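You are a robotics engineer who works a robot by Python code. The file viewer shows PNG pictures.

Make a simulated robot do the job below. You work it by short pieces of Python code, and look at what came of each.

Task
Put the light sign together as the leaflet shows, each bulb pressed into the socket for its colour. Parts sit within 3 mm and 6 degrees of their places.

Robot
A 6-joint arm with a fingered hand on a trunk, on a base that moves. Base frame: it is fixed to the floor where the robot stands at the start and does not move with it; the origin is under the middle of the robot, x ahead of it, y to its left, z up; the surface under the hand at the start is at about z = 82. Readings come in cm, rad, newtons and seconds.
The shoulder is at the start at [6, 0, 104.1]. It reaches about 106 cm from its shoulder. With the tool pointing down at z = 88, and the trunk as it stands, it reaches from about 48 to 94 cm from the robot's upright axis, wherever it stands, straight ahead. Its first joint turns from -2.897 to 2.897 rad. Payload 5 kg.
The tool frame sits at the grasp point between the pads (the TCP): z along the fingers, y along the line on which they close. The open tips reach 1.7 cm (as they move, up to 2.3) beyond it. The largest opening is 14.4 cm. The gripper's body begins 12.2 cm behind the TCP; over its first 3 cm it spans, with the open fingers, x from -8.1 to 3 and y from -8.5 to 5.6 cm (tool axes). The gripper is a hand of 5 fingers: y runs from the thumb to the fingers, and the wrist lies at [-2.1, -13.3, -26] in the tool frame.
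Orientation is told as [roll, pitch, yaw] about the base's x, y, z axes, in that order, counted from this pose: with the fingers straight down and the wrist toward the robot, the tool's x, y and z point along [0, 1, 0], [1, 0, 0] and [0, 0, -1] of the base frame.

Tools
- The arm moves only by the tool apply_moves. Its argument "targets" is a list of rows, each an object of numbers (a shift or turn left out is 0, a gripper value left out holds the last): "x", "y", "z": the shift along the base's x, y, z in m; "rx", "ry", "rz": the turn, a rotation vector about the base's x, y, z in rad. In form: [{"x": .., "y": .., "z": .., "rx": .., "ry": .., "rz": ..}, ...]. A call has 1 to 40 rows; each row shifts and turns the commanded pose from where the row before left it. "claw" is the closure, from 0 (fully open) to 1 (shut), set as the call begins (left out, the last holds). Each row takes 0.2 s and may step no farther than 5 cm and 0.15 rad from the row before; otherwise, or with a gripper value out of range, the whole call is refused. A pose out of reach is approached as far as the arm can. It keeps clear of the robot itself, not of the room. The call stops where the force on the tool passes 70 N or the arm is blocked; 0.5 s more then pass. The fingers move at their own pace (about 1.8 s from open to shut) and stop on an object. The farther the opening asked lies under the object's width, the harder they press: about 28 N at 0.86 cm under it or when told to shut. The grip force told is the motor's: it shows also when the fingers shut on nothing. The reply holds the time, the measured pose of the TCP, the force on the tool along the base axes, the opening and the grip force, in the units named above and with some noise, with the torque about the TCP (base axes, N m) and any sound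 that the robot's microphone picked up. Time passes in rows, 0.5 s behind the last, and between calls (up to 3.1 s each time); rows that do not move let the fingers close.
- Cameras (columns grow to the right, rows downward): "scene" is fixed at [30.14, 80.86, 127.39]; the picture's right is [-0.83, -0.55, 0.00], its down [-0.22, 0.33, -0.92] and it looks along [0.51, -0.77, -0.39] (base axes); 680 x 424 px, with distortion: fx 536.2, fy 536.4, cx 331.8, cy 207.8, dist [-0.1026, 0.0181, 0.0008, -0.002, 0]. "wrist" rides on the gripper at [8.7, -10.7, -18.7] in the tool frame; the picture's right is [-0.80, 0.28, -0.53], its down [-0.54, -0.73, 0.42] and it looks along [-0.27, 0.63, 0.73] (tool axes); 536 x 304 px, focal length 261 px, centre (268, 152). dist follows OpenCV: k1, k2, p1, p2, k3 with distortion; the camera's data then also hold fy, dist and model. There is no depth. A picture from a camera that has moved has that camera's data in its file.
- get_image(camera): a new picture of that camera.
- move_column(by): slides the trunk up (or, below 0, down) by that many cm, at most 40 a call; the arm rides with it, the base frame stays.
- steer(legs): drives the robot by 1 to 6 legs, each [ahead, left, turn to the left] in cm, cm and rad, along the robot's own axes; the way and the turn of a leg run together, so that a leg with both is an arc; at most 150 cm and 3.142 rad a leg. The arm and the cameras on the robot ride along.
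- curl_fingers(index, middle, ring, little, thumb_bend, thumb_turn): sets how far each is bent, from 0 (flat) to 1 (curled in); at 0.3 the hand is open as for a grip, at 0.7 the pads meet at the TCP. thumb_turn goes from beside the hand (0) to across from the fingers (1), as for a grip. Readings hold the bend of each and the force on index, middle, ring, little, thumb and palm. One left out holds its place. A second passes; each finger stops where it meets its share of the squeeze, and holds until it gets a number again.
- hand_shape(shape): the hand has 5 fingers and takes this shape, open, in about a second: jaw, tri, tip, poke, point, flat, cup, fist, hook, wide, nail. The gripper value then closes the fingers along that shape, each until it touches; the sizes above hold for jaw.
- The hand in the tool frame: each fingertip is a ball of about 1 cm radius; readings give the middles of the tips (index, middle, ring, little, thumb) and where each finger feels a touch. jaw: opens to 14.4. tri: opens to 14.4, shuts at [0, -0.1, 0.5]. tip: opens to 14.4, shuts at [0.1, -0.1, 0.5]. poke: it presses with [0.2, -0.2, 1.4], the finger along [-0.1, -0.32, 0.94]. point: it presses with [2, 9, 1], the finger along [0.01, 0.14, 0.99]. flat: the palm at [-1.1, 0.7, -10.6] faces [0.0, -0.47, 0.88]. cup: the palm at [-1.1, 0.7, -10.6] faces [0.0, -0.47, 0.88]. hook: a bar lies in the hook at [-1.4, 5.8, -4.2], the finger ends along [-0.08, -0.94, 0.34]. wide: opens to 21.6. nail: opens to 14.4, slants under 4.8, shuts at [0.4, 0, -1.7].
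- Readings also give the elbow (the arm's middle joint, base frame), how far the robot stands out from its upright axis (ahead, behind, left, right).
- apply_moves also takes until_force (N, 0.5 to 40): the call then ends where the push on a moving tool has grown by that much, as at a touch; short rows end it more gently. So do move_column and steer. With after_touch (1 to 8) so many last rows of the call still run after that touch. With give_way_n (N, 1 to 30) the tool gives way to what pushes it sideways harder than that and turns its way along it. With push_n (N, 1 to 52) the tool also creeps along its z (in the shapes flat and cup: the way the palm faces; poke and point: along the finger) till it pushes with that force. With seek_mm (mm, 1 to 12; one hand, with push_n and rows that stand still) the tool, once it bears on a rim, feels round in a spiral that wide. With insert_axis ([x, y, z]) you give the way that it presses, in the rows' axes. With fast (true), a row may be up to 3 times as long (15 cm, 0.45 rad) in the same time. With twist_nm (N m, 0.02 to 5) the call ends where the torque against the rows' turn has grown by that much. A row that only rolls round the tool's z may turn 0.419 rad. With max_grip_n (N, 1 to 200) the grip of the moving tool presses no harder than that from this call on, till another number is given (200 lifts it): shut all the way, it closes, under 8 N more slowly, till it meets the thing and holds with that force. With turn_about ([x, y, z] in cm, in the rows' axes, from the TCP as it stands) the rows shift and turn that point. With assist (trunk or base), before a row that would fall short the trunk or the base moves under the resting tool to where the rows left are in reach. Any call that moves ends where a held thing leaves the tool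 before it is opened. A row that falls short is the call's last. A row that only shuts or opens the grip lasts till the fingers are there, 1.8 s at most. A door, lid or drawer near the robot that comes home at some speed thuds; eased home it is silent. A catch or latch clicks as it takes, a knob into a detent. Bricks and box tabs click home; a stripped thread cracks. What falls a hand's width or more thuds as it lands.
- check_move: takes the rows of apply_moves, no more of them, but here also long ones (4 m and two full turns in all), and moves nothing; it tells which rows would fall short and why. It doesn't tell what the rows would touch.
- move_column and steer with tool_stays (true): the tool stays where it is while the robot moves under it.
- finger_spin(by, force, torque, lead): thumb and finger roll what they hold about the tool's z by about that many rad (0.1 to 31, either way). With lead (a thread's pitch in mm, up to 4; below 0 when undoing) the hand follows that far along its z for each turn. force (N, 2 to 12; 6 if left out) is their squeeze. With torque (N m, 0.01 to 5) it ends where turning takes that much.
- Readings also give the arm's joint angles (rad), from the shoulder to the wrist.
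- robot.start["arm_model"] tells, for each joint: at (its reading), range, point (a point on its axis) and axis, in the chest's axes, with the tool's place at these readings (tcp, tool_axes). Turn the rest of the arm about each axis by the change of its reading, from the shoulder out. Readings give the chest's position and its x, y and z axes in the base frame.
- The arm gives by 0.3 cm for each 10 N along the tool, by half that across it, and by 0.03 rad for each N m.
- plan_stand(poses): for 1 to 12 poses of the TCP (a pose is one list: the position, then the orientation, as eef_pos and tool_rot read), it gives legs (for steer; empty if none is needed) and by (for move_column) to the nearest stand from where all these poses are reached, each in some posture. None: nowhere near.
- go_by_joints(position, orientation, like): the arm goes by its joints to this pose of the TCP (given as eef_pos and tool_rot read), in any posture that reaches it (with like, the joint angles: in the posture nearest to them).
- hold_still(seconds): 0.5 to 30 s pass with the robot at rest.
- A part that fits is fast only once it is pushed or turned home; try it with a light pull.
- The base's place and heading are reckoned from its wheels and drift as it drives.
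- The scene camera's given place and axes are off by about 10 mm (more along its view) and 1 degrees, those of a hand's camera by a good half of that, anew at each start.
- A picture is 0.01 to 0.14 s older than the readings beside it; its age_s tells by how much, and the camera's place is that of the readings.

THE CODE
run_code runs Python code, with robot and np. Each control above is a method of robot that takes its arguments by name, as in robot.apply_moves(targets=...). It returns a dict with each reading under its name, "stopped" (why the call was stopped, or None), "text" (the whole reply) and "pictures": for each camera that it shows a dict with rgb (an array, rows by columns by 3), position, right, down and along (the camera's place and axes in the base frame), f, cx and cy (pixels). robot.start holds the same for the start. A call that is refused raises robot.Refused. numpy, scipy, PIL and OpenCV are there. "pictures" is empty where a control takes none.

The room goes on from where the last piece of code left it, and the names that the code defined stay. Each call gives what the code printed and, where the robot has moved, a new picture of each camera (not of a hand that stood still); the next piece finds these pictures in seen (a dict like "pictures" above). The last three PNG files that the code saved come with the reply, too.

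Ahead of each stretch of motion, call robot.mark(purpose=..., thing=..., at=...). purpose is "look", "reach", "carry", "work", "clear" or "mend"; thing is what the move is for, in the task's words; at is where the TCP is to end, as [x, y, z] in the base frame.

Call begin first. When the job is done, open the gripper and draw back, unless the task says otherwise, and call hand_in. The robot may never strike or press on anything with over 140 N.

Request:
begin()

```text
The code runs in /workdir/runs/start0.
t: 0.0
eef_pos: [50.15, 19.47, 112.58]
tool_rot: [0.0, -0.001, 0.0]
wrist_force: [-0.7, -0.4, -0.4]
wrist_torque: [-0.02, -0.03, 0.0]
grip_width: 14.35
finger_force: 0.0
shape: jaw
bend: [0.3, 0.3, 0.3, 0.3, 0.3, 0.97]
finger forces: [0.0, 0.0, 0.0, 0.0, 0.1, 0.1]
fingertips: [[0.93, 8.16, 0.49], [-1.5, 8.18, 0.62], [-3.85, 8.36, -0.03], [-6.09, 8.0, -2.61], [0.08, -8.3, 0.39]]
joint angles: [-0.508, -0.276, 0.0, 1.955, -0.665, 1.072, 0.365]
elbow: [0.84, -3.0, 139.27]
trunk travel left (down, up): [-45.0, 14.0]
robot x, y, heading: [-0.27, -0.21, 0.003]
stands out: [61.0, 31.9, 31.9, 31.9]
chest position: [0.06, 0.03, 104.0]
chest axes: [[1.0, 0.0, -0.0003], [0.0, 1.0, -0.0008], [0.0003, 0.0008, 1.0]]
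at 0 s; pictures: scene, wrist
```

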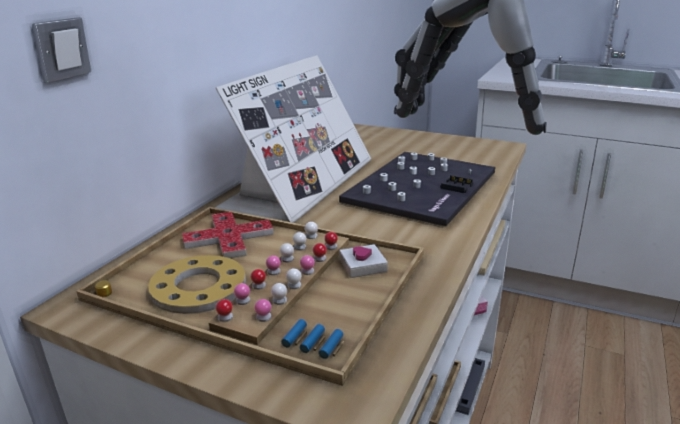

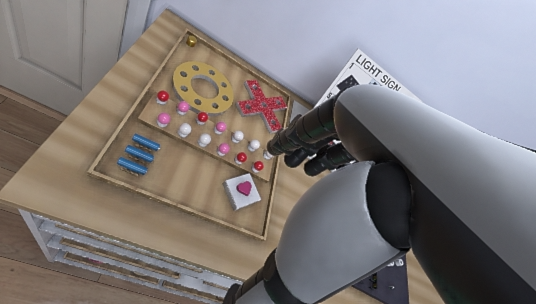

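```python
import cv2, os
from PIL import Image
print(robot.start.keys())
for k,p in robot.start['pictures'].items():
    print(k,{a:(b if a!='rgb' else b.shape) for a,b in p.items()})
print(robot.start['arm_model'])
def save(im,name,crop=None,s=1):
    if crop: im=im[crop[1]:crop[3],crop[0]:crop[2]]
    if s!=1: im=cv2.resize(im,None,fx=s,fy=s,interpolation=cv2.INTER_CUBIC)
    Image.fromarray(im).save(name)
ims=[robot.get_image(camera='scene') for i in range(12)]
print(ims[0].keys())
```

```text
dict_keys(['stopped', 'text', 't', 'eef_pos', 'tool_rot', 'wrist_force', 'wrist_torque', 'grip_width', 'finger_force', 'shape', 'bend', 'finger forces', 'fingertips', 'joint angles', 'elbow', 'trunk travel left (down, up)', 'robot x, y, heading', 'stands out', 'chest position', 'chest axes', 'pictures', 'arm_model'])
scene {'position': array([ 30.14,  80.86, 127.39]), 'right': array([-0.8334, -0.5527,  0.    ]), 'down': array([-0.218 ,  0.3286, -0.919 ]), 'along': array([ 0.5079, -0.7658, -0.3944]), 'f': 536.2, 'cx': 331.8, 'cy': 207.8, 'fy': 536.4, 'dist': array([-0.1026,  0.0181,  0.0008, -0.002 ,  0.    ]), 'model': 'radial', 'age_s': 0.095, 'rgb': (424, 680, 3)}
wrist {'position': array([ 39.55,  28.15, 131.28]), 'right': array([ 0.2861, -0.7962,  0.5331]), 'down': array([-0.7251, -0.5436, -0.4227]), 'along': array([ 0.6264, -0.2656, -0.7328]), 'f': 261.2, 'cx': 268.0, 'cy': 152.0, 'age_s': 0.048, 'rgb': (304, 536, 3)}
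{'at': [-0.50754, -0.27629, 0.0, 1.95459, -0.66549, 1.07233, 0.3653], 'range': [[-2.86234, 2.86234], [-1.46608, 2.05949], [0.0, 0.0], [0.03491, 2.56563], [-2.86234, 2.86234], [-2.86234, 2.86234], [-3.00197, 3.00197]], 'point': [[5.97, -0.07, -17.14], [5.96, -0.08, 0.03], [3.43, -1.49, 10.23], [0.81, -2.97, 35.12], [12.58, 3.58, 37.61], [36.82, 17.07, 34.64], [41.04, 17.08, 29.05]], 'axis': [[0.0003, 0.0008, -1.0], [-0.4861, 0.8739, 0.0005], [0.0, 0.0, 0.0], [-0.4861, 0.8739, 0.0005], [0.8689, 0.4834, -0.1065], [0.0536, 0.8095, -0.5846], [0.6019, 0.0013, -0.7986]], 'slides': [False, False, False, False, False, False, False], 'tcp': [50.16, 19.24, 8.63], 'tool_axes': [[-0.0005, 1.0, 0.0012], [1.0, 0.0005, 0.0001], [0.0001, 0.0013, -1.0]]}
dict_keys(['stopped', 'text', 'taken', 'pictures'])
at 0 s; pictures: none, as the robot has not moved
```

```python
def grab(cam,n=10):
    ps=[robot.get_image(camera=cam)['pictures'][cam] for i in range(n)]
    p=dict(ps[-1]); p['rgb']=np.clip(np.mean([q['rgb'].astype(float) for q in ps],0)+.5,0,255).astype(np.uint8)
    p['std']=np.std([q['rgb'].astype(float) for q in ps],0).mean()
    return p
S0=grab('scene',16); W0=grab('wrist',16)
print(S0['std'],W0['std'])
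save(S0['rgb'],'a.png',(205,45,385,230),6)
save(S0['rgb'],'b.png',(70,195,430,395),4)
save(S0['rgb'],'c.png',(330,135,510,235),7)
```

```text
0.7288898283198912 7.400761192037158
at 0 s; pictures: a.png, b.png, c.png
```

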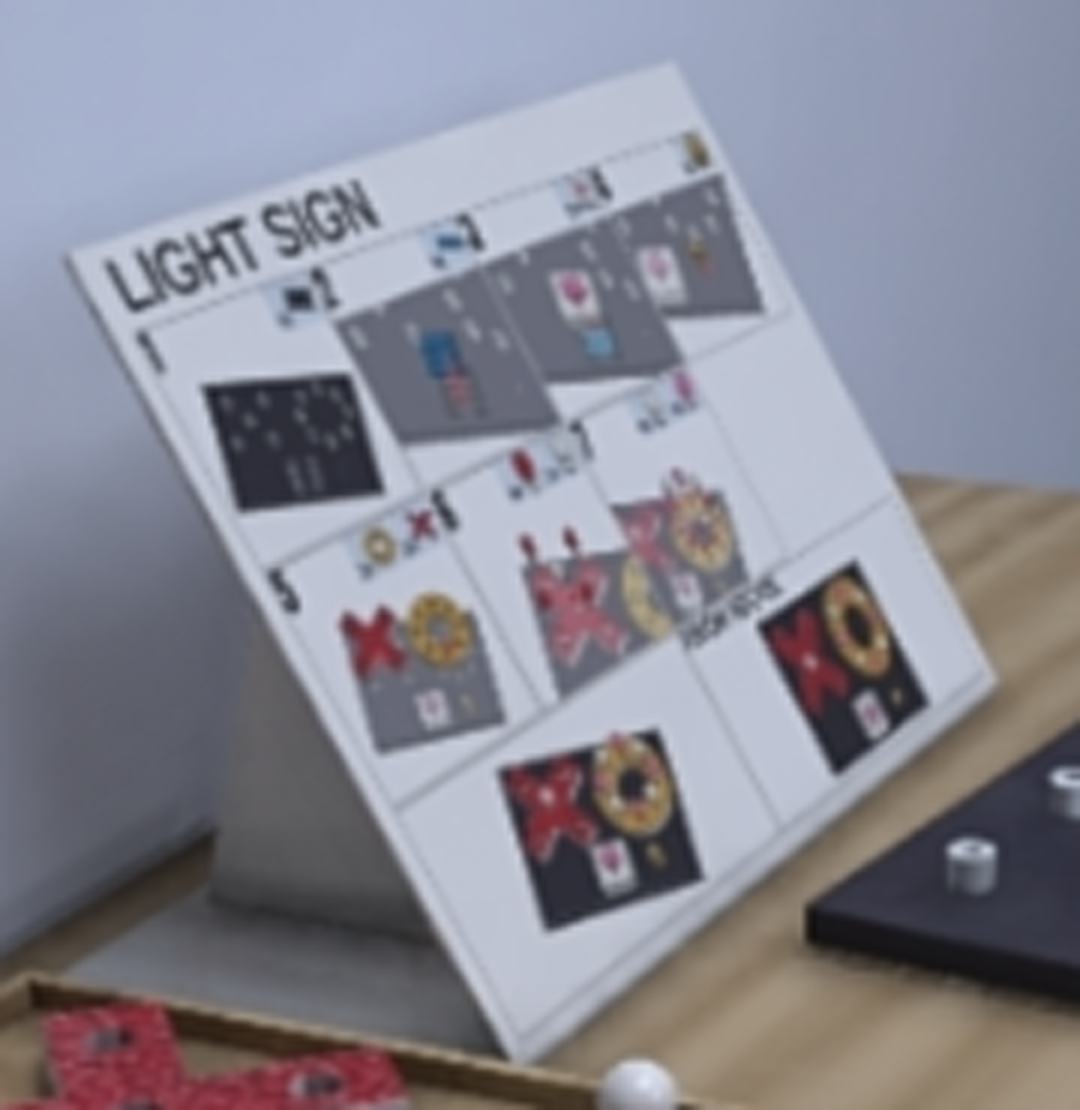

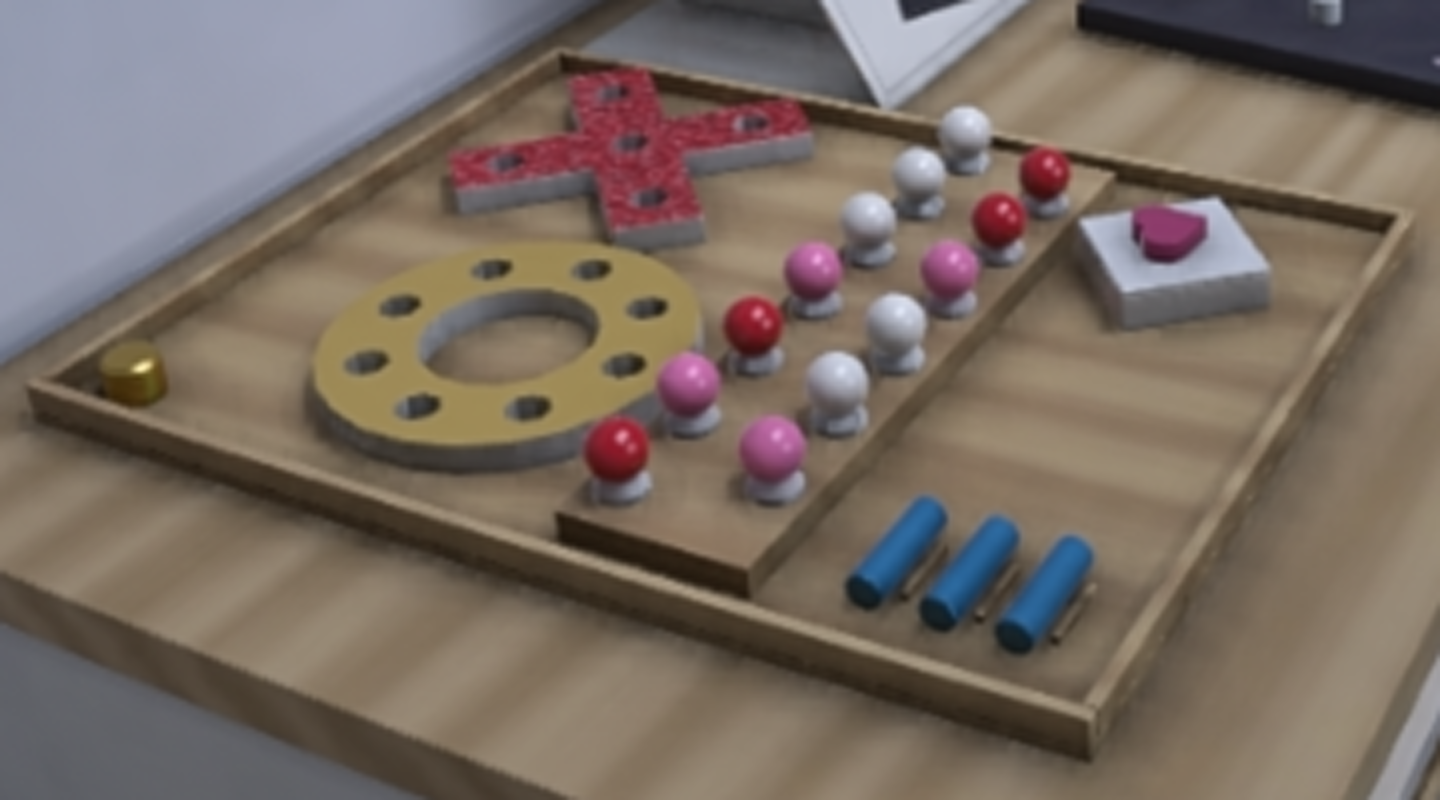

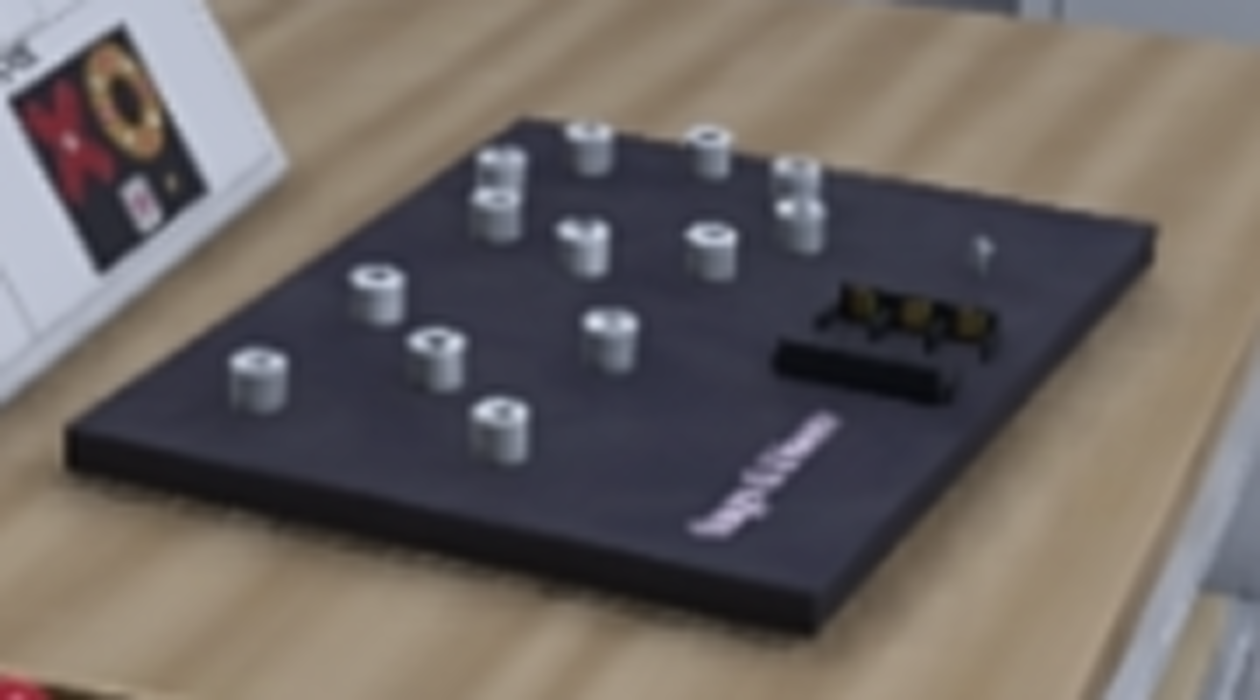

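```python
from scipy.spatial.transform import Rotation as Rot
def camR(p): 
    R=np.array([p['right'],p['down'],p['along']],float).T
    u,s,vt=np.linalg.svd(R); return u@vt
def Kof(p): return np.array([[p['f'],0,p['cx']],[0,p.get('fy',p['f']),p['cy']],[0,0,1.]])
def ray(p,uv):
    uv=np.array(uv,float).reshape(-1,1,2)
    d=np.array(p.get('dist',np.zeros(5)),float)
    n=cv2.undistortPoints(uv,Kof(p),d).reshape(-1,2)
    v=np.c_[n,np.ones(len(n))]@camR(p).T
    return v/np.linalg.norm(v,axis=1,keepdims=True)
def onz(p,uv,z):
    v=ray(p,uv); o=np.array(p['position'],float)
    return (o+v*((z-o[2])/v[:,2])[:,None]).squeeze()
def proj(p,X):
    X=np.array(X,float).reshape(-1,3)
    c=(X-np.array(p['position']))@camR(p)
    d=np.array(p.get('dist',np.zeros(5)),float)
    return cv2.projectPoints(c,np.zeros(3),np.zeros(3),Kof(p),d)[0].reshape(-1,2).squeeze()
def tri(obs):
    A=np.zeros((3,3));b=np.zeros(3)
    for p,uv in obs:
        v=ray(p,uv)[0];M=np.eye(3)-np.outer(v,v);A+=M;b+=M@np.array(p['position'])
    X=np.linalg.solve(A,b)
    return X,[np.round(proj(p,X)-np.array(uv),1) for p,uv in obs]
np.set_printoptions(precision=2,suppress=True,linewidth=150)
def cb(x,y,o,s): return (o[0]+(x+.5)/s-.5,o[1]+(y+.5)/s-.5)
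for n,uv in dict(b1=(70,430),b2=(820,595),b3=(1157,228),b4=(522,118)).items(): print(n,onz(S0,cb(*uv,(330,135),7),83.2))
for n,uv in dict(l1=(520,1060),l2=(997,682)).items(): print(n,onz(S0,cb(*uv,(205,45),6),82.2))
for n,uv in dict(t1=(28,385),t2=(1095,712),t3=(1412,213),t4=(560,48),X=(630,142),O=(508,335),knob=(130,358),cov=(1170,245),bat=(970,570)).items(): print(n,onz(S0,cb(*uv,(70,195),4),83.5))
save(W0['rgb'],'a.png',(70,10,330,250),5)
```

```text
b1 [ 89.27 -11.39  83.2 ]
b2 [ 64.61 -12.7   83.2 ]
b3 [ 66.73 -50.31  83.2 ]
b4 [ 92.25 -49.21  83.2 ]
l1 [91.36  3.37 82.2 ]
l2 [ 98.43 -41.35  82.2 ]
t1 [101.6   44.71  83.5 ]
t2 [57.4  37.18 83.5 ]
t3 [63.28  1.73 83.5 ]
t4 [108.35   9.24  83.5 ]
X [97.28 15.55 83.5 ]
O [88.86 31.36 83.5 ]
knob [100.02  41.16  83.5 ]
cov [70.75 10.2  83.5 ]
bat [64.68 33.5  83.5 ]
at 0 s; pictures: a.png
```

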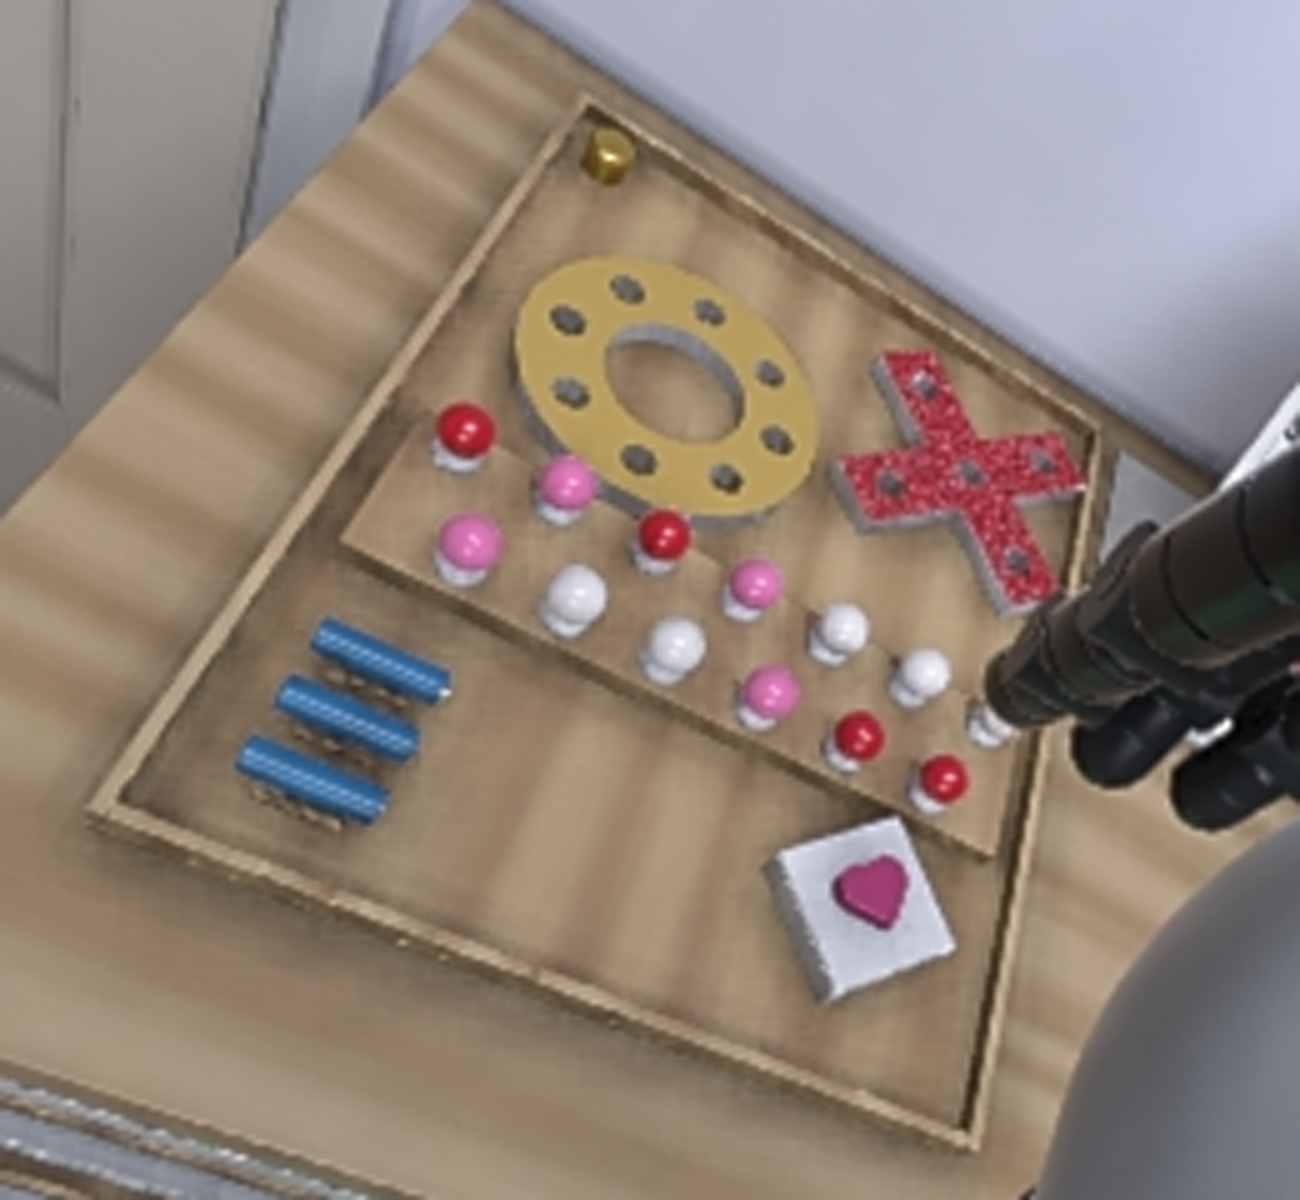

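```python
sb=lambda x,y: cb(x,y,(70,195),4)
wb=lambda x,y: cb(x,y,(70,10),5)
pairs=dict(t1=(sb(28,385),wb(585,95)),t2=(sb(1095,712),wb(88,808)),t3=(sb(1412,213),wb(978,1148)),t4=(sb(560,48),wb(1100,428)),
 Xc=(sb(630,142),wb(968,473)),knob=(sb(130,358),wb(611,148)),
 r1=(sb(617,449),wb(466,430)),p1=(sb(772,449),wb(470,543)),r6=(sb(1045,173),wb(943,778)),w6=(sb(918,174),wb(925,673)),heart=(sb(1170,225),wb(875,888)))
for n,(a,b) in pairs.items(): print(n,*tri([(S0,a),(W0,b)]))
```

```text
t1 [100.81  44.83  83.32] [array([2.4, 2.9]), array([ 0.8, -2.2])]
t2 [55.77 38.48 84.7 ] [array([5.9, 3.2]), array([ 2.2, -4.7])]
t3 [60.64  5.33 85.32] [array([6.1, 2.6]), array([ 1.3, -5.6])]
t4 [105.31  11.19  84.01] [array([3.5, 4.1]), array([ 1.5, -3.3])]
Xc [94.39 17.48 84.22] [array([3.9, 4. ]), array([ 1.5, -3.5])]
knob [98.   41.94 83.97] [array([2.9, 3.4]), array([ 1. , -2.6])]
r1 [75.91 37.55 85.79] [array([3.9, 3.5]), array([ 1.3, -3.3])]
p1 [71.35 34.64 85.88] [array([4.5, 3.6]), array([ 1.5, -3.7])]
r6 [74.37 12.94 86.4 ] [array([4.9, 3.7]), array([ 1.6, -4.3])]
w6 [79.14 15.61 86.1 ] [array([4.6, 3.9]), array([ 1.6, -4.1])]
heart [67.65 13.9  86.4 ] [array([5.3, 3.3]), array([ 1.5, -4.6])]
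at 0 s; pictures: none, as the robot has not moved
```

```python
print(onz(S0,[(526,146),(393,423),(460,283),(22,319),(240,186),(365,125)],82))
print(onz(W0,[(0,194),(100,226),(230,272),(166,10),(290,89)],82))
print('leaf top', ray(S0,cb(68,252,(205,45),6)), tri([(S0,cb(68,252,(205,45),6)),(W0,(357,49))]))
poses=[[99,42,85,0,0,0.4],[95,17,84,0,0,0],[62,34,84,0,0,0],[70,-32,85,0,0,0],[88,-45,86,0,0,0],[68,13,86,0,0,0]]
r=robot.plan_stand(poses=poses); print(r)
save(S0['rgb'],'a.png',None,2)
save(W0['rgb'],'b.png',None,2.5)
```

```text
[[ 65.98 -78.81  82.  ]
 [ 49.12  39.8   82.  ]
 [ 54.03   7.03  82.  ]
 [103.77  52.89  82.  ]
 [114.05  -6.18  82.  ]
 [118.37 -72.43  82.  ]]
[[ 47.46  45.11  82.  ]
 [ 49.32  31.96  82.  ]
 [ 51.89   8.55  82.  ]
 [102.53  51.77  82.  ]
 [108.96  11.2   82.  ]]
leaf top [[ 0.71 -0.69 -0.18]] (array([104.55,   7.73, 107.7 ]), [array([2.8, 5.3]), array([ 2.8, -4.3])])
{'stopped': None, 'text': 'legs: None\nby: None', 'legs': None, 'by': None, 'pictures': {}}
at 0 s; pictures: scene, wrist, a.png, b.png
```

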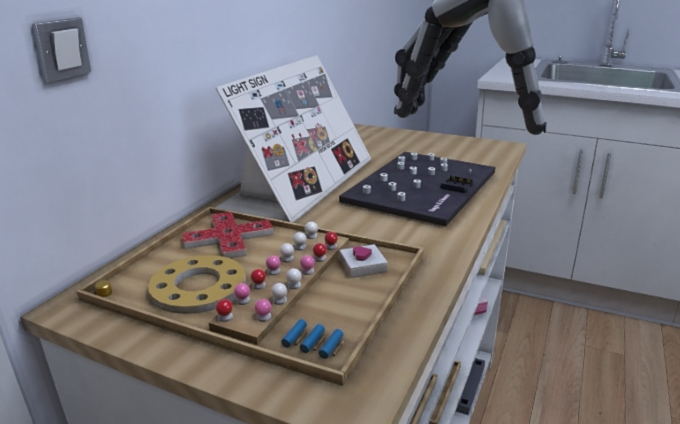

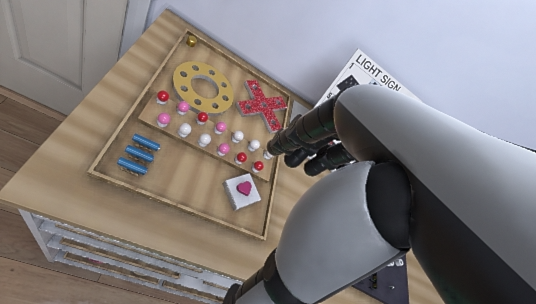

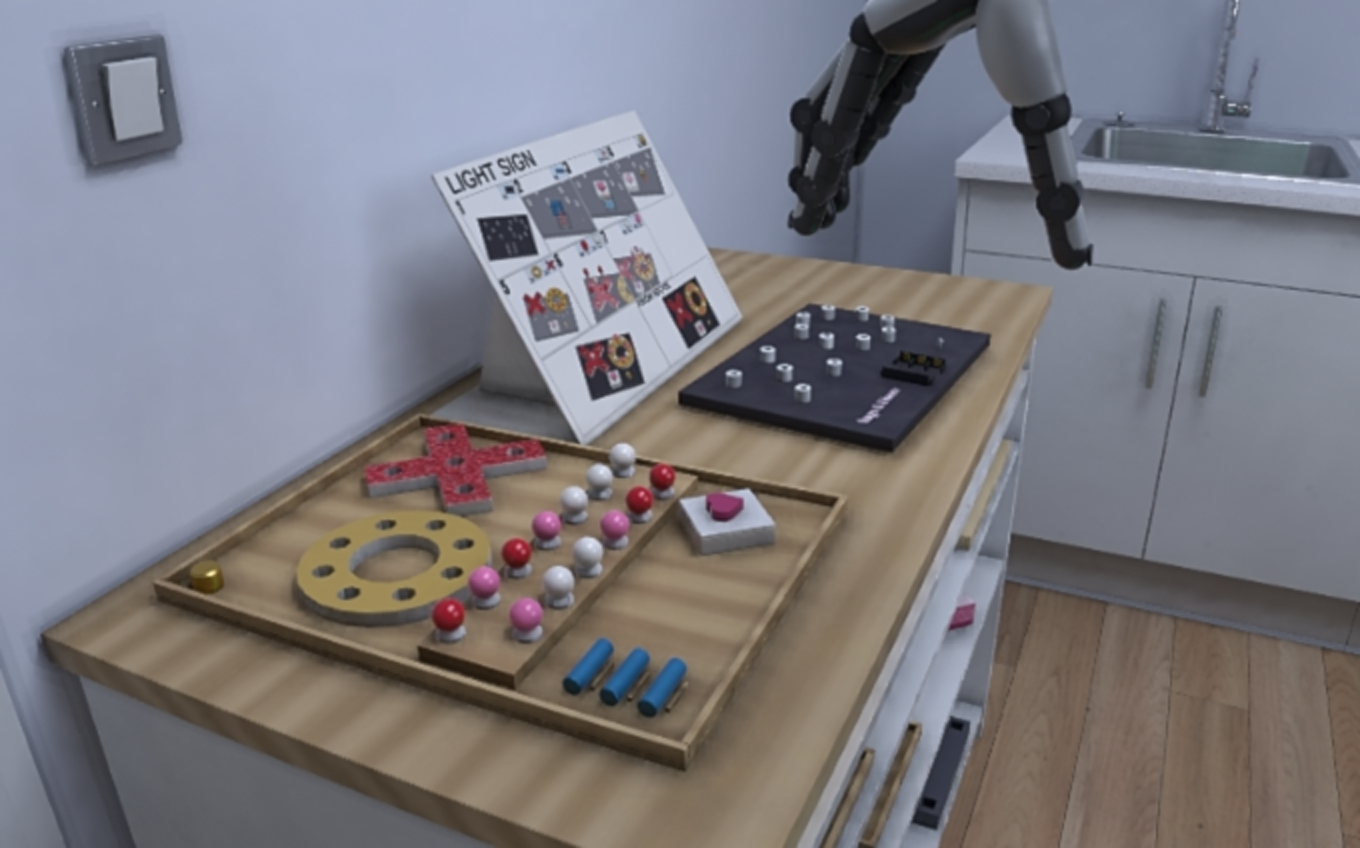

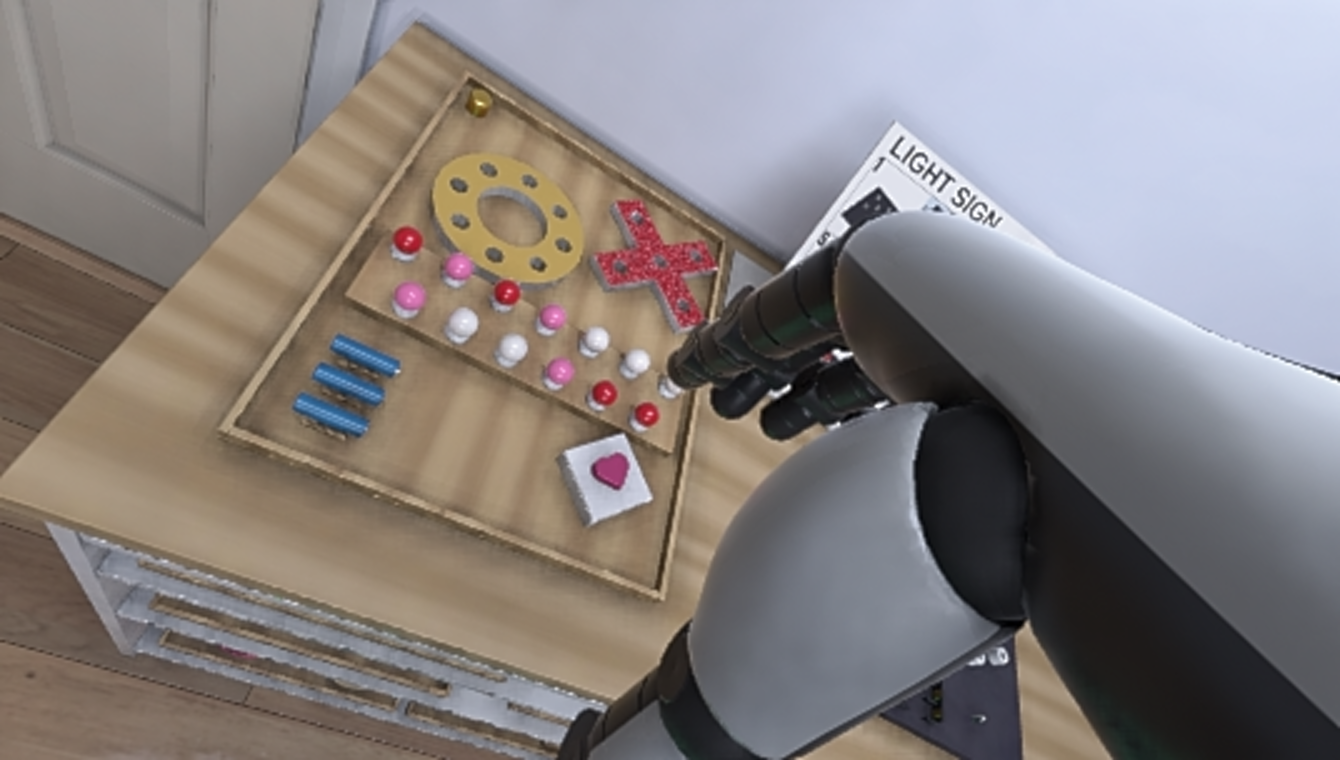

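```python
from scipy.optimize import least_squares
AM=robot.start['arm_model']
q0=np.array(AM['at']); PT=np.array(AM['point']); AX=np.array(AM['axis']); RG=np.array(AM['range'])
R0=np.array([[0,1,0],[1,0,0],[0,0,-1.]]).T
def Rtool(rpy): return Rot.from_euler('xyz',rpy).as_matrix()@R0
def rpyof(R): return Rot.from_matrix(R@R0.T).as_euler('xyz')
def fk(q):
    R=np.eye(3);t=np.zeros(3)
    for i in range(7):
        if i==2: continue
        Ri=Rot.from_rotvec(AX[i]/np.linalg.norm(AX[i])*(q[i]-q0[i])).as_matrix()
        ti=PT[i]-Ri@PT[i]
        t=R@ti+t; R=R@Ri
    return R@np.array(AM['tcp'])+t, R@np.array(AM['tool_axes']).T
idx=[0,1,3,4,5,6]
def ik(p,rpy,base=(0,0,0),cz=104.,qs=None):
    Rb=Rot.from_euler('z',base[2]).as_matrix()
    pc=Rb.T@(np.array(p,float)-np.array([base[0],base[1],cz])); Rc=Rb.T@Rtool(rpy)
    qs=q0.copy() if qs is None else np.array(qs,float)
    def f(x):
        q=qs.copy();q[idx]=x;a,B=fk(q)
        return np.r_[a-pc,30*Rot.from_matrix(B@Rc.T).as_rotvec()]
    s=least_squares(f,np.clip(qs[idx],RG[idx,0]+1e-3,RG[idx,1]-1e-3),bounds=(RG[idx,0],RG[idx,1]))
    q=qs.copy();q[idx]=s.x
    return q,round(float(np.linalg.norm(s.fun)),2)
for base in [(14,0,0),(15,4,0)]:
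  print(base)
  for p,y in [([98,42,85],.45),([95,17,84],0.1),([88,31,84],0.3),([62,34,84],.14),([70,-32,85],0.05),([70,-32,85],-0.5),([88,-45,86],-.5),([88,-45,86],0),([68,13,86],0),([68,13,86],.9),([74,13,86],-0.5),([72,35,86],-0.5),([72,35,86],0.14)]:
    print(p,y,*ik(p,[0,0,y],base))
```

```text
(14, 0, 0)
[98, 42, 85] 0.45 [-0.47  1.18  0.    0.56 -0.25  0.88 -0.2 ] 0.0
[95, 17, 84] 0.1 [-0.22  0.72  0.    1.39 -0.3   0.45  0.15] 0.0
[88, 31, 84] 0.3 [-0.42  0.67  0.    1.49 -0.32  0.41  0.2 ] 0.0
[62, 34, 84] 0.14 [-0.8   0.22  0.    2.19 -1.23  0.49  1.5 ] 0.0
[70, -32, 85] 0.05 [ 0.76  0.39  0.    1.9   0.76  0.66 -1.71] 0.0
[70, -32, 85] -0.5 [ 0.63  0.3   0.    2.04  0.41  0.21 -0.61] 0.0
[88, -45, 86] -0.5 [ 0.63  0.85  0.    1.12 -0.01  0.62 -0.4 ] 0.0
[88, -45, 86] 0 [ 0.71  0.99  0.    0.87  0.29  0.98 -1.25] 0.0
[68, 13, 86] 0 [-0.31  0.04  0.    2.34 -1.02  0.26  1.12] 0.0
[68, 13, 86] 0.9 [-0.03  0.17  0.    2.19  0.84  0.67 -1.85] 0.0
[74, 13, 86] -0.5 [-0.4   0.25  0.    2.08 -1.15  0.71  1.48] 0.0
[72, 35, 86] -0.5 [-0.79  0.5   0.    1.7  -1.1   1.07  1.51] 0.0
[72, 35, 86] 0.14 [-0.67  0.36  0.    1.91 -0.97  0.49  1.12] 0.0
(15, 4, 0)
[98, 42, 85] 0.45 [-0.43  1.02  0.    0.84 -0.17  0.73 -0.22] 0.0
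[95, 17, 84] 0.1 [-0.16  0.68  0.    1.47 -0.2   0.4   0.04] 0.0
[88, 31, 84] 0.3 [-0.37  0.6   0.    1.59 -0.23  0.35  0.1 ] 0.0
[62, 34, 84] 0.14 [-0.75  0.14  0.    2.3  -1.28  0.44  1.53] 0.0
[70, -32, 85] 0.05 [ 0.82  0.44  0.    1.82  0.71  0.73 -1.75] 0.0
[70, -32, 85] -0.5 [ 0.71  0.33  0.    1.99  0.54  0.26 -0.83] 0.0
[88, -45, 86] -0.5 [ 0.69  0.91  0.    1.02  0.03  0.68 -0.49] 0.0
[88, -45, 86] 0 [ 0.76  1.09  0.    0.7   0.25  1.09 -1.29] 0.0
[68, 13, 86] 0 [-0.2  -0.01  0.    2.4  -0.88  0.19  0.94] 0.0
[68, 13, 86] 0.9 [ 0.07  0.14  0.    2.22  0.81  0.73 -1.95] 0.0
[74, 13, 86] -0.5 [-0.33  0.19  0.    2.16 -1.17  0.64  1.48] 0.0
[72, 35, 86] -0.5 [-0.75  0.42  0.    1.83 -1.12  1.01  1.54] 0.0
[72, 35, 86] 0.14 [-0.62  0.29  0.    2.02 -0.99  0.43  1.13] 0.0
at 0 s; pictures: none, as the robot has not moved
```

```python
base=(14,4,0.13)
for cz in (96,90):
  print(cz)
  for p,y in [([98,42,85],.45),([95,17,84],0.1),([62,34,84],.14),([70,-32,85],0.05),([70,-32,85],-0.5),([88,-45,86],-.5),([88,-45,86],0),([68,13,86],0),([68,13,86],.5),([74,13,86],0.14),([72,35,86],0.14),([68,0,96],0.)]:
    print(p,y,*ik(p,[0,0,y],base,cz))
# camera mount in tool frame
Rt=Rtool(robot.start['tool_rot']); pw=robot.start['pictures']['wrist']
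Cp=Rt.T@(pw['position']-np.array(robot.start['eef_pos'])); CR=Rt.T@camR(pw); print(Cp,CR)
def campose(p,rpy):
    R=Rtool(rpy); C=R@CR
    return dict(position=np.array(p)+R@Cp,right=C[:,0],down=C[:,1],along=C[:,2],f=261.2,cx=268.,cy=152.)
LBL=np.array([89.8,5.5,82.3]);LTL=np.array([104.5,7.7,107.7]);LBR=np.array([95.6,-38.5,82.3]);LTR=LTL+LBR-LBL
print(proj(S0,[LBL,LTL,LBR,LTR]),[cb(*u,(205,45),6) for u in [(520,1060),(68,252),(997,682),(675,62)]])
```

```text
96
[98, 42, 85] 0.45 [-0.29  1.01  0.    0.67 -0.23  0.95 -0.3 ] 0.0
[95, 17, 84] 0.1 [-0.01  0.61  0.    1.37 -0.21  0.6  -0.07] 0.0
[62, 34, 84] 0.14 [-0.59 -0.01  0.    2.23 -0.92  0.57  1.04] 0.0
[70, -32, 85] 0.05 [ 0.95  0.37  0.    1.72  0.51  0.88 -1.57] 0.0
[70, -32, 85] -0.5 [ 0.84  0.25  0.    1.88  0.21  0.46 -0.59] 0.0
[88, -45, 86] -0.5 [ 0.81  0.91  0.    0.82 -0.08  0.91 -0.5 ] 0.0
[88, -45, 86] 0 [ 0.89  1.25  0.    0.21  0.04  1.44 -1.23] 0.18
[68, 13, 86] 0 [-0.05 -0.14  0.    2.3  -0.41  0.41  0.33] 0.0
[68, 13, 86] 0.5 [ 0.13 -0.08  0.    2.24  0.52  0.56 -1.16] 0.0
[74, 13, 86] 0.14 [ 0.02  0.03  0.    2.12 -0.04  0.4  -0.19] 0.0
[72, 35, 86] 0.14 [-0.46  0.18  0.    1.94 -0.73  0.58  0.75] 0.0
[68, 0, 96] 0.0 [ 0.32 -0.24  0.    2.14  0.01  0.72 -0.5 ] 0.0
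90
[98, 42, 85] 0.45 [-0.29  1.05  0.    0.46 -0.29  1.16 -0.36] 0.0
[95, 17, 84] 0.1 [-0.01  0.56  0.    1.29 -0.24  0.74 -0.12] 0.0
[62, 34, 84] 0.14 [-0.59 -0.1   0.    2.15 -0.79  0.71  0.81] 0.0
[70, -32, 85] 0.05 [ 0.95  0.31  0.    1.64  0.39  1.   -1.49] 0.0
[70, -32, 85] -0.5 [ 0.84  0.18  0.    1.81  0.09  0.62 -0.54] 0.0
[88, -45, 86] -0.5 [ 0.81  0.91  0.    0.67 -0.15  1.08 -0.52] 0.0
[88, -45, 86] 0 [ 0.89  1.18  0.    0.21  0.01  1.49 -1.22] 1.23
[68, 13, 86] 0 [-0.05 -0.21  0.    2.21 -0.37  0.6   0.18] 0.0
[68, 13, 86] 0.5 [ 0.13 -0.15  0.    2.15  0.33  0.72 -1.03] 0.0
[74, 13, 86] 0.14 [ 0.02 -0.04  0.    2.04 -0.1   0.58 -0.21] 0.0
[72, 35, 86] 0.14 [-0.46  0.12  0.    1.86 -0.66  0.72  0.58] 0.0
[68, 0, 96] 0.0 [ 0.32 -0.27  0.    2.01 -0.07  0.9  -0.51] 0.0
[  8.68 -10.58 -18.71] [[-0.8  -0.54 -0.27]
 [ 0.29 -0.73  0.63]
 [-0.53  0.42  0.73]]
[[290.92 226.37]
 [219.02  91.84]
 [374.69 162.47]
 [323.84  61.98]] [(291.25, 221.25), (215.91666666666666, 86.58333333333334), (370.75, 158.25), (317.0833333333333, 54.916666666666664)]
at 0 s; pictures: none, as the robot has not moved
```

```python
def show(r,keys=('t','eef_pos','tool_rot','wrist_force','wrist_torque','grip_width','finger_force','stopped')):
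    print({k:r.get(k) for k in keys})
robot.mark(purpose='look',thing='leaflet',at=[62,27,105.5])
r=robot.steer(legs=[[14,3,0.10]]); print(r['text'])
W1=grab('wrist',12)
r=robot.move_column(by=-7); print(r['text'])
W2=grab('wrist',12); ST=r
save(W2['rgb'],'a.png',None,2.5)
```

```text
t: 1.6
eef_pos: [61.37, 28.15, 112.69]
tool_rot: [-0.001, 0.002, 0.106]
wrist_force: [0.4, 0.6, 0.8]
wrist_torque: [0.01, 0.02, -0.01]
grip_width: 14.39
finger_force: 0.1
shape: jaw
bend: [0.3, 0.3, 0.3, 0.3, 0.3, 0.97]
finger forces: [0.0, 0.1, 0.1, 0.1, 0.1, 0.0]
fingertips: [[0.93, 8.16, 0.49], [-1.5, 8.18, 0.62], [-3.85, 8.36, -0.03], [-6.09, 8.0, -2.61], [0.08, -8.3, 0.39]]
joint angles: [-0.508, -0.276, 0.0, 1.955, -0.667, 1.073, 0.365]
elbow: [14.32, 0.86, 139.13]
trunk travel left (down, up): [-45.0, 14.0]
robot x, y, heading: [13.06, 3.68, 0.102]
stands out: [61.0, 31.9, 31.9, 31.9]
chest position: [13.36, 3.78, 104.14]
chest axes: [[0.9944, 0.1053, -0.0004], [-0.1053, 0.9944, -0.0008], [0.0004, 0.0008, 1.0]]
t: 3.0
eef_pos: [61.24, 28.26, 105.66]
tool_rot: [-0.001, 0.0, 0.106]
wrist_force: [0.5, -0.1, 0.2]
wrist_torque: [0.02, 0.0, -0.06]
grip_width: 14.39
finger_force: 0.1
shape: jaw
bend: [0.3, 0.3, 0.3, 0.3, 0.3, 0.97]
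finger forces: [0.0, 0.0, 0.1, 0.1, 0.0, 0.0]
fingertips: [[0.93, 8.16, 0.49], [-1.5, 8.18, 0.62], [-3.85, 8.36, -0.03], [-6.09, 8.0, -2.61], [0.08, -8.3, 0.39]]
joint angles: [-0.51, -0.276, 0.0, 1.958, -0.667, 1.07, 0.368]
elbow: [14.21, 1.22, 132.43]
trunk travel left (down, up): [-38.0, 21.0]
robot x, y, heading: [13.07, 3.68, 0.102]
stands out: [61.0, 31.9, 31.9, 31.9]
chest position: [13.37, 3.71, 97.27]
chest axes: [[0.9945, 0.1052, -0.0003], [-0.1052, 0.9945, -0.0007], [0.0002, 0.0008, 1.0]]
at 3 s; pictures: scene, wrist, a.png
```

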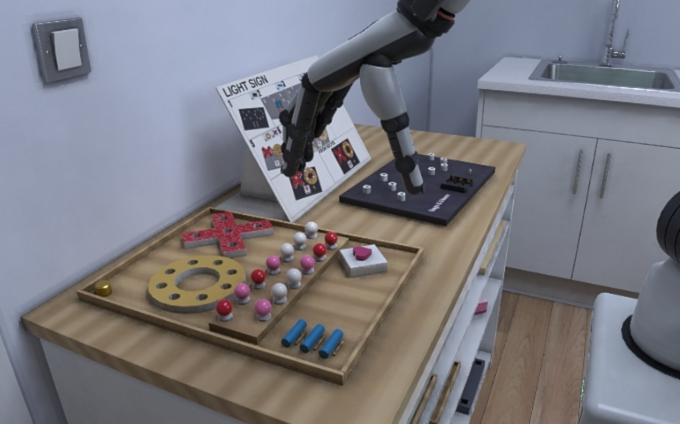

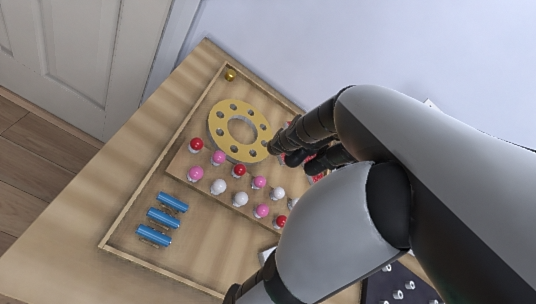

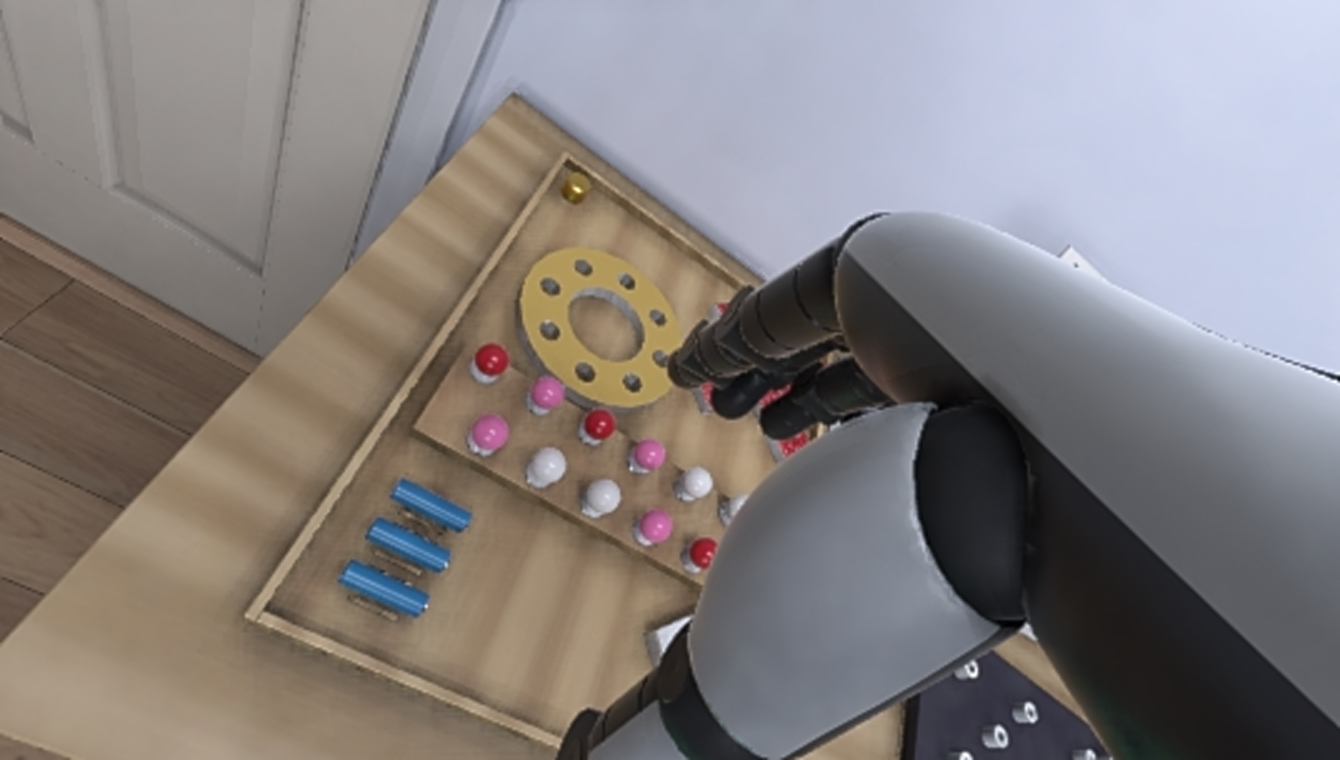

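```python
ps=[robot.get_image(camera='wrist')['pictures']['wrist'] for i in range(5)]
print([p['position'] for p in ps],[p['along']*100 for p in ps])
BASE=(13.37,3.72,0.1053); CZ=97.25
occ=np.zeros((304,536),np.uint8)
cv2.fillPoly(occ,[np.array([(222,304),(225,285),(272,250),(278,215),(300,180),(266,155),(268,138),(335,95),(350,82),(385,86),(536,146),(536,304)])],1)
free=(1-occ).astype(np.uint8); free[0]=0;free[-1]=0;free[:,0]=0;free[:,-1]=0
sd=cv2.distanceTransform(free,cv2.DIST_L2,5)-cv2.distanceTransform(1-free,cv2.DIST_L2,5)
from scipy.ndimage import map_coordinates
from scipy.optimize import minimize
def sdist(uv):
    uv=np.atleast_2d(uv); c=np.clip(uv,[0,0],[535,303])
    return map_coordinates(sd,[c[:,1],c[:,0]],order=1)-np.linalg.norm(uv-c,axis=1)
def LP(u,v): return LTL+(LTR-LTL)*u+(LBL-LTL)*v
nL=np.cross(LBL-LTL,LTR-LTL); nL/=np.linalg.norm(nL); print(nL)
handpts=np.array([[.9,8.2,.5],[-3.9,8.3,0],[-6,8,-2.7],[0,-8.3,.3],[0,10,-5],[-7,9,-8],[0,0,0]])
def plan_look(pts,x0,wr=1.):
    def cost(x):
        cp=campose(x[:3],x[3:]); uv=proj(cp,pts)
        area=cv2.contourArea(uv[:4].astype(np.float32))
        H=x[:3]+handpts@Rtool(x[3:]).T
        c=-np.log(area+1)+.02*np.sum(np.minimum(sdist(uv)-6,0)**2)
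        c+=np.sum(np.minimum((H-LTL)@nL-6,0)**2)+np.sum(np.minimum(H[:,2]-92,0)**2)
        c+=wr*np.sum(x[3:]**2)*.3
        return c
    s=minimize(cost,x0,method='Powell'); s=minimize(cost,s.x,method='Nelder-Mead',options=dict(maxiter=3000))
    return s.x,proj(campose(s.x[:3],s.x[3:]),pts)
for pts in ([LP(.25,.1),LP(1,.1),LP(1,1),LP(.25,1),LP(1,.5)],[LP(.25,.1),LP(.8,.1),LP(.8,.45),LP(.25,.45)]):
    x,uv=plan_look(np.array(pts),np.array([78,-28,105,0,-0.4,-0.3]))
    print(x,uv.ravel(),ik(x[:3],x[3:],BASE,CZ))
```

```text
[array([ 49.68,  35.9 , 124.47]), array([ 49.68,  35.9 , 124.47]), array([ 49.68,  35.9 , 124.47]), array([ 49.68,  35.9 , 124.47]), array([ 49.68,  35.9 , 124.47])] [array([ 65.13, -19.92, -73.22]), array([ 65.13, -19.92, -73.22]), array([ 65.13, -19.92, -73.22]), array([ 65.13, -19.92, -73.22]), array([ 65.13, -19.92, -73.22])]
[-0.86 -0.11  0.51]
[ 88.67 -19.1  103.9   -0.07  -0.36  -0.54] [ 69.75   5.98 301.35 109.31 250.89 241.77   5.86 297.   277.83 171.06] (array([ 0.35,  0.22,  0.  ,  1.63, -0.93,  0.51,  0.74]), 0.0)
[ 93.13 -19.07 101.31  -0.11  -0.33  -0.81] [  6.     5.93 270.81  77.8  247.72 152.33   5.93 204.03] (array([ 0.23,  0.47,  0.  ,  1.33, -1.22,  0.94,  0.92]), 0.0)
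at 3 s; pictures: none, as the robot has not moved
```

```python
from scipy.spatial.transform import Slerp
LOG=[]
def cur(): return np.array(ST['eef_pos'],float),Rtool(ST['tool_rot'])
def path_rows(wps,vmax=4.5,wmax=.13,blend=3.,ease=True,start=None):
    # wps: list of (pos, rpy or R or None); corners are rounded, speed eased at both ends
    p,R=cur() if start is None else start
    P=[p];Rs=[R]
    for w,o in wps:
        P.append(np.array(w,float)); o=Rs[-1] if o is None else np.array(o,float)
        Rs.append(o if o.shape==(3,3) else Rtool(o))
    L=[max(np.linalg.norm(P[i+1]-P[i])/vmax,Rot.from_matrix(Rs[i+1]@Rs[i].T).magnitude()/wmax,1e-6) for i in range(len(P)-1)]
    T=np.r_[0,np.cumsum(L)]; P=np.array(P)
    sl=Slerp(T,Rot.from_matrix(np.array(Rs)))
    def pos(t):
        for i in range(1,len(P)-1):
            l0=np.linalg.norm(P[i]-P[i-1]);l1=np.linalg.norm(P[i+1]-P[i])
            if min(l0,l1)<1e-3: continue
            a=min(blend/l0,.5)*L[i-1];b=min(blend/l1,.5)*L[i]
            if T[i]-a<t<T[i]+b:
                u=.5*(t-T[i]+a)/a if t<T[i] else .5+.5*(t-T[i])/b
                A=P[i]+(P[i-1]-P[i])*a/L[i-1];B=P[i]+(P[i+1]-P[i])*b/L[i]
                return (1-u)**2*A+2*u*(1-u)*P[i]+u*u*B
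        return np.array([np.interp(t,T,P[:,k]) for k in range(3)])
    tot=T[-1]
    if ease:
        n=int(np.ceil(tot+1.6)); w=np.minimum(1,np.minimum(np.arange(1,n+1)*.4,np.arange(n,0,-1)*.3))
        while w.sum()<tot: n+=1; w=np.minimum(1,np.minimum(np.arange(1,n+1)*.4,np.arange(n,0,-1)*.3))
    else: n=max(1,int(np.ceil(tot-1e-6))); w=np.ones(n)
    ts=np.minimum(np.cumsum(w)/w.sum()*tot,tot)
    rows=[];pp=p;RR=R
    for t in ts:
        a=pos(t);B=sl(t).as_matrix();d=(a-pp)/100;rv=Rot.from_matrix(B@RR.T).as_rotvec()
        rows.append(dict(x=float(d[0]),y=float(d[1]),z=float(d[2]),rx=float(rv[0]),ry=float(rv[1]),rz=float(rv[2])));pp=a;RR=B
    return rows
def am(rows,**kw):
    global ST
    r=robot.apply_moves(targets=rows,**kw); ST=r; LOG.append(r); show(r)
    return r
def go(wps,vmax=4.5,wmax=.13,blend=3.,ease=True,check=True,**kw):
    rows=path_rows(wps,vmax,wmax,blend,ease)
    if check:
        c=robot.check_move(targets=rows)
        if check=='show' or 'short' in c['text'] and 'no row' not in c['text'].lower(): print('CHECK',c['text'])
    return am(rows,**kw)
VIEWS={}
def snap(name,n=12):
    p=grab('wrist',n); p['tcp'],p['Rt']=cur(); p['st']={k:v for k,v in ST.items() if k!='pictures'}; VIEWS[name]=p; return p
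rows=path_rows([([88,-19,104],[-.07,-.36,-.54])])
print(len(rows),robot.check_move(targets=rows))
```

```text
15 {'stopped': None, 'text': 'every row is in reach\nfingertips at the last pose, as now bent (base frame): [[95.2, -22.4, 106.3], [94.0, -24.6, 106.4], [92.7, -26.4, 107.1], [90.6, -27.5, 109.6], [81.5, -15.2, 100.8]]', 'every row is in reach': '', 'fingertips at the last pose, as now bent (base frame)': [[95.2, -22.4, 106.3], [94.0, -24.6, 106.4], [92.7, -26.4, 107.1], [90.6, -27.5, 109.6], [81.5, -15.2, 100.8]], 'pictures': {}}
at 3 s; pictures: scene, wrist
```

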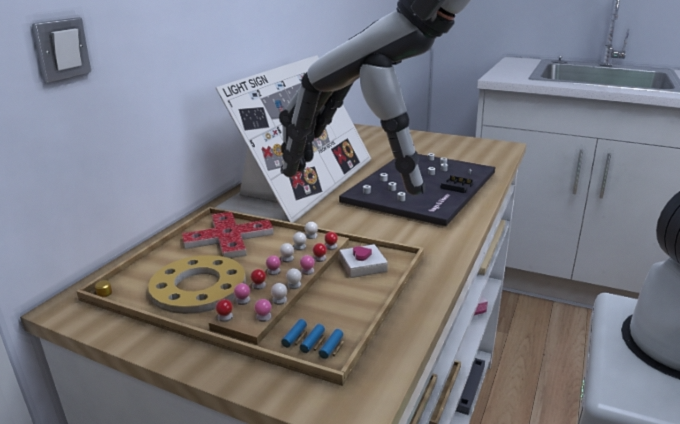

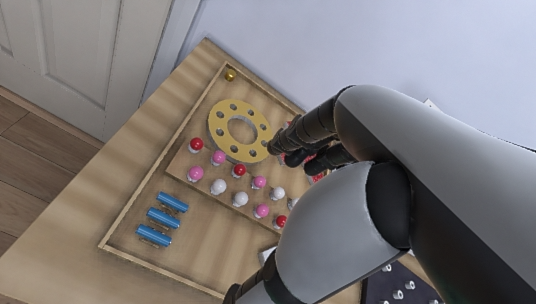

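```python
def go(wps,vmax=4.5,wmax=.13,blend=3.,ease=True,check=True,**kw):
    rows=path_rows(wps,vmax,wmax,blend,ease)
    if check:
        c=robot.check_move(targets=rows)
        if 'every row is in reach' not in c['text']: raise RuntimeError(c['text'])
    return am(rows,**kw)
snap('start2')
robot.mark(purpose='look',thing='leaflet',at=[88,-19,104])
r=go([([88,-19,104],[-.07,-.36,-.54])])
print(r['text'])
L1=snap('leaf1',24)
save(L1['rgb'],'a.png',(0,0,330,304),4)
```

```text
{'t': 7.2, 'eef_pos': [88.13, -18.97, 104.26], 'tool_rot': [-0.073, -0.358, -0.542], 'wrist_force': [-0.4, 0.4, -0.6], 'wrist_torque': [0.0, -0.05, -0.02], 'grip_width': 14.39, 'finger_force': 0.0, 'stopped': None}
t: 7.2
eef_pos: [88.13, -18.97, 104.26]
tool_rot: [-0.073, -0.358, -0.542]
wrist_force: [-0.4, 0.4, -0.6]
wrist_torque: [0.0, -0.05, -0.02]
grip_width: 14.39
finger_force: 0.0
shape: jaw
bend: [0.3, 0.3, 0.3, 0.3, 0.3, 0.97]
finger forces: [0.0, 0.0, 0.0, 0.1, 0.0, 0.1]
fingertips: [[0.93, 8.16, 0.49], [-1.5, 8.18, 0.62], [-3.85, 8.36, -0.03], [-6.07, 7.96, -2.71], [0.08, -8.3, 0.39]]
joint angles: [0.347, 0.199, 0.0, 1.639, -0.913, 0.518, 0.723]
elbow: [29.89, 1.88, 131.17]
joints allow a turn about the tool's z of: [1.745, 0.0]
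trunk travel left (down, up): [-38.0, 21.0]
robot x, y, heading: [13.06, 3.68, 0.102]
stands out: [80.3, 31.9, 31.9, 40.4]
chest position: [13.51, 3.63, 97.27]
chest axes: [[0.9945, 0.1052, -0.0011], [-0.1052, 0.9945, 0.0002], [0.0011, -0.0001, 1.0]]
at 7 s; pictures: scene, wrist, a.png
```

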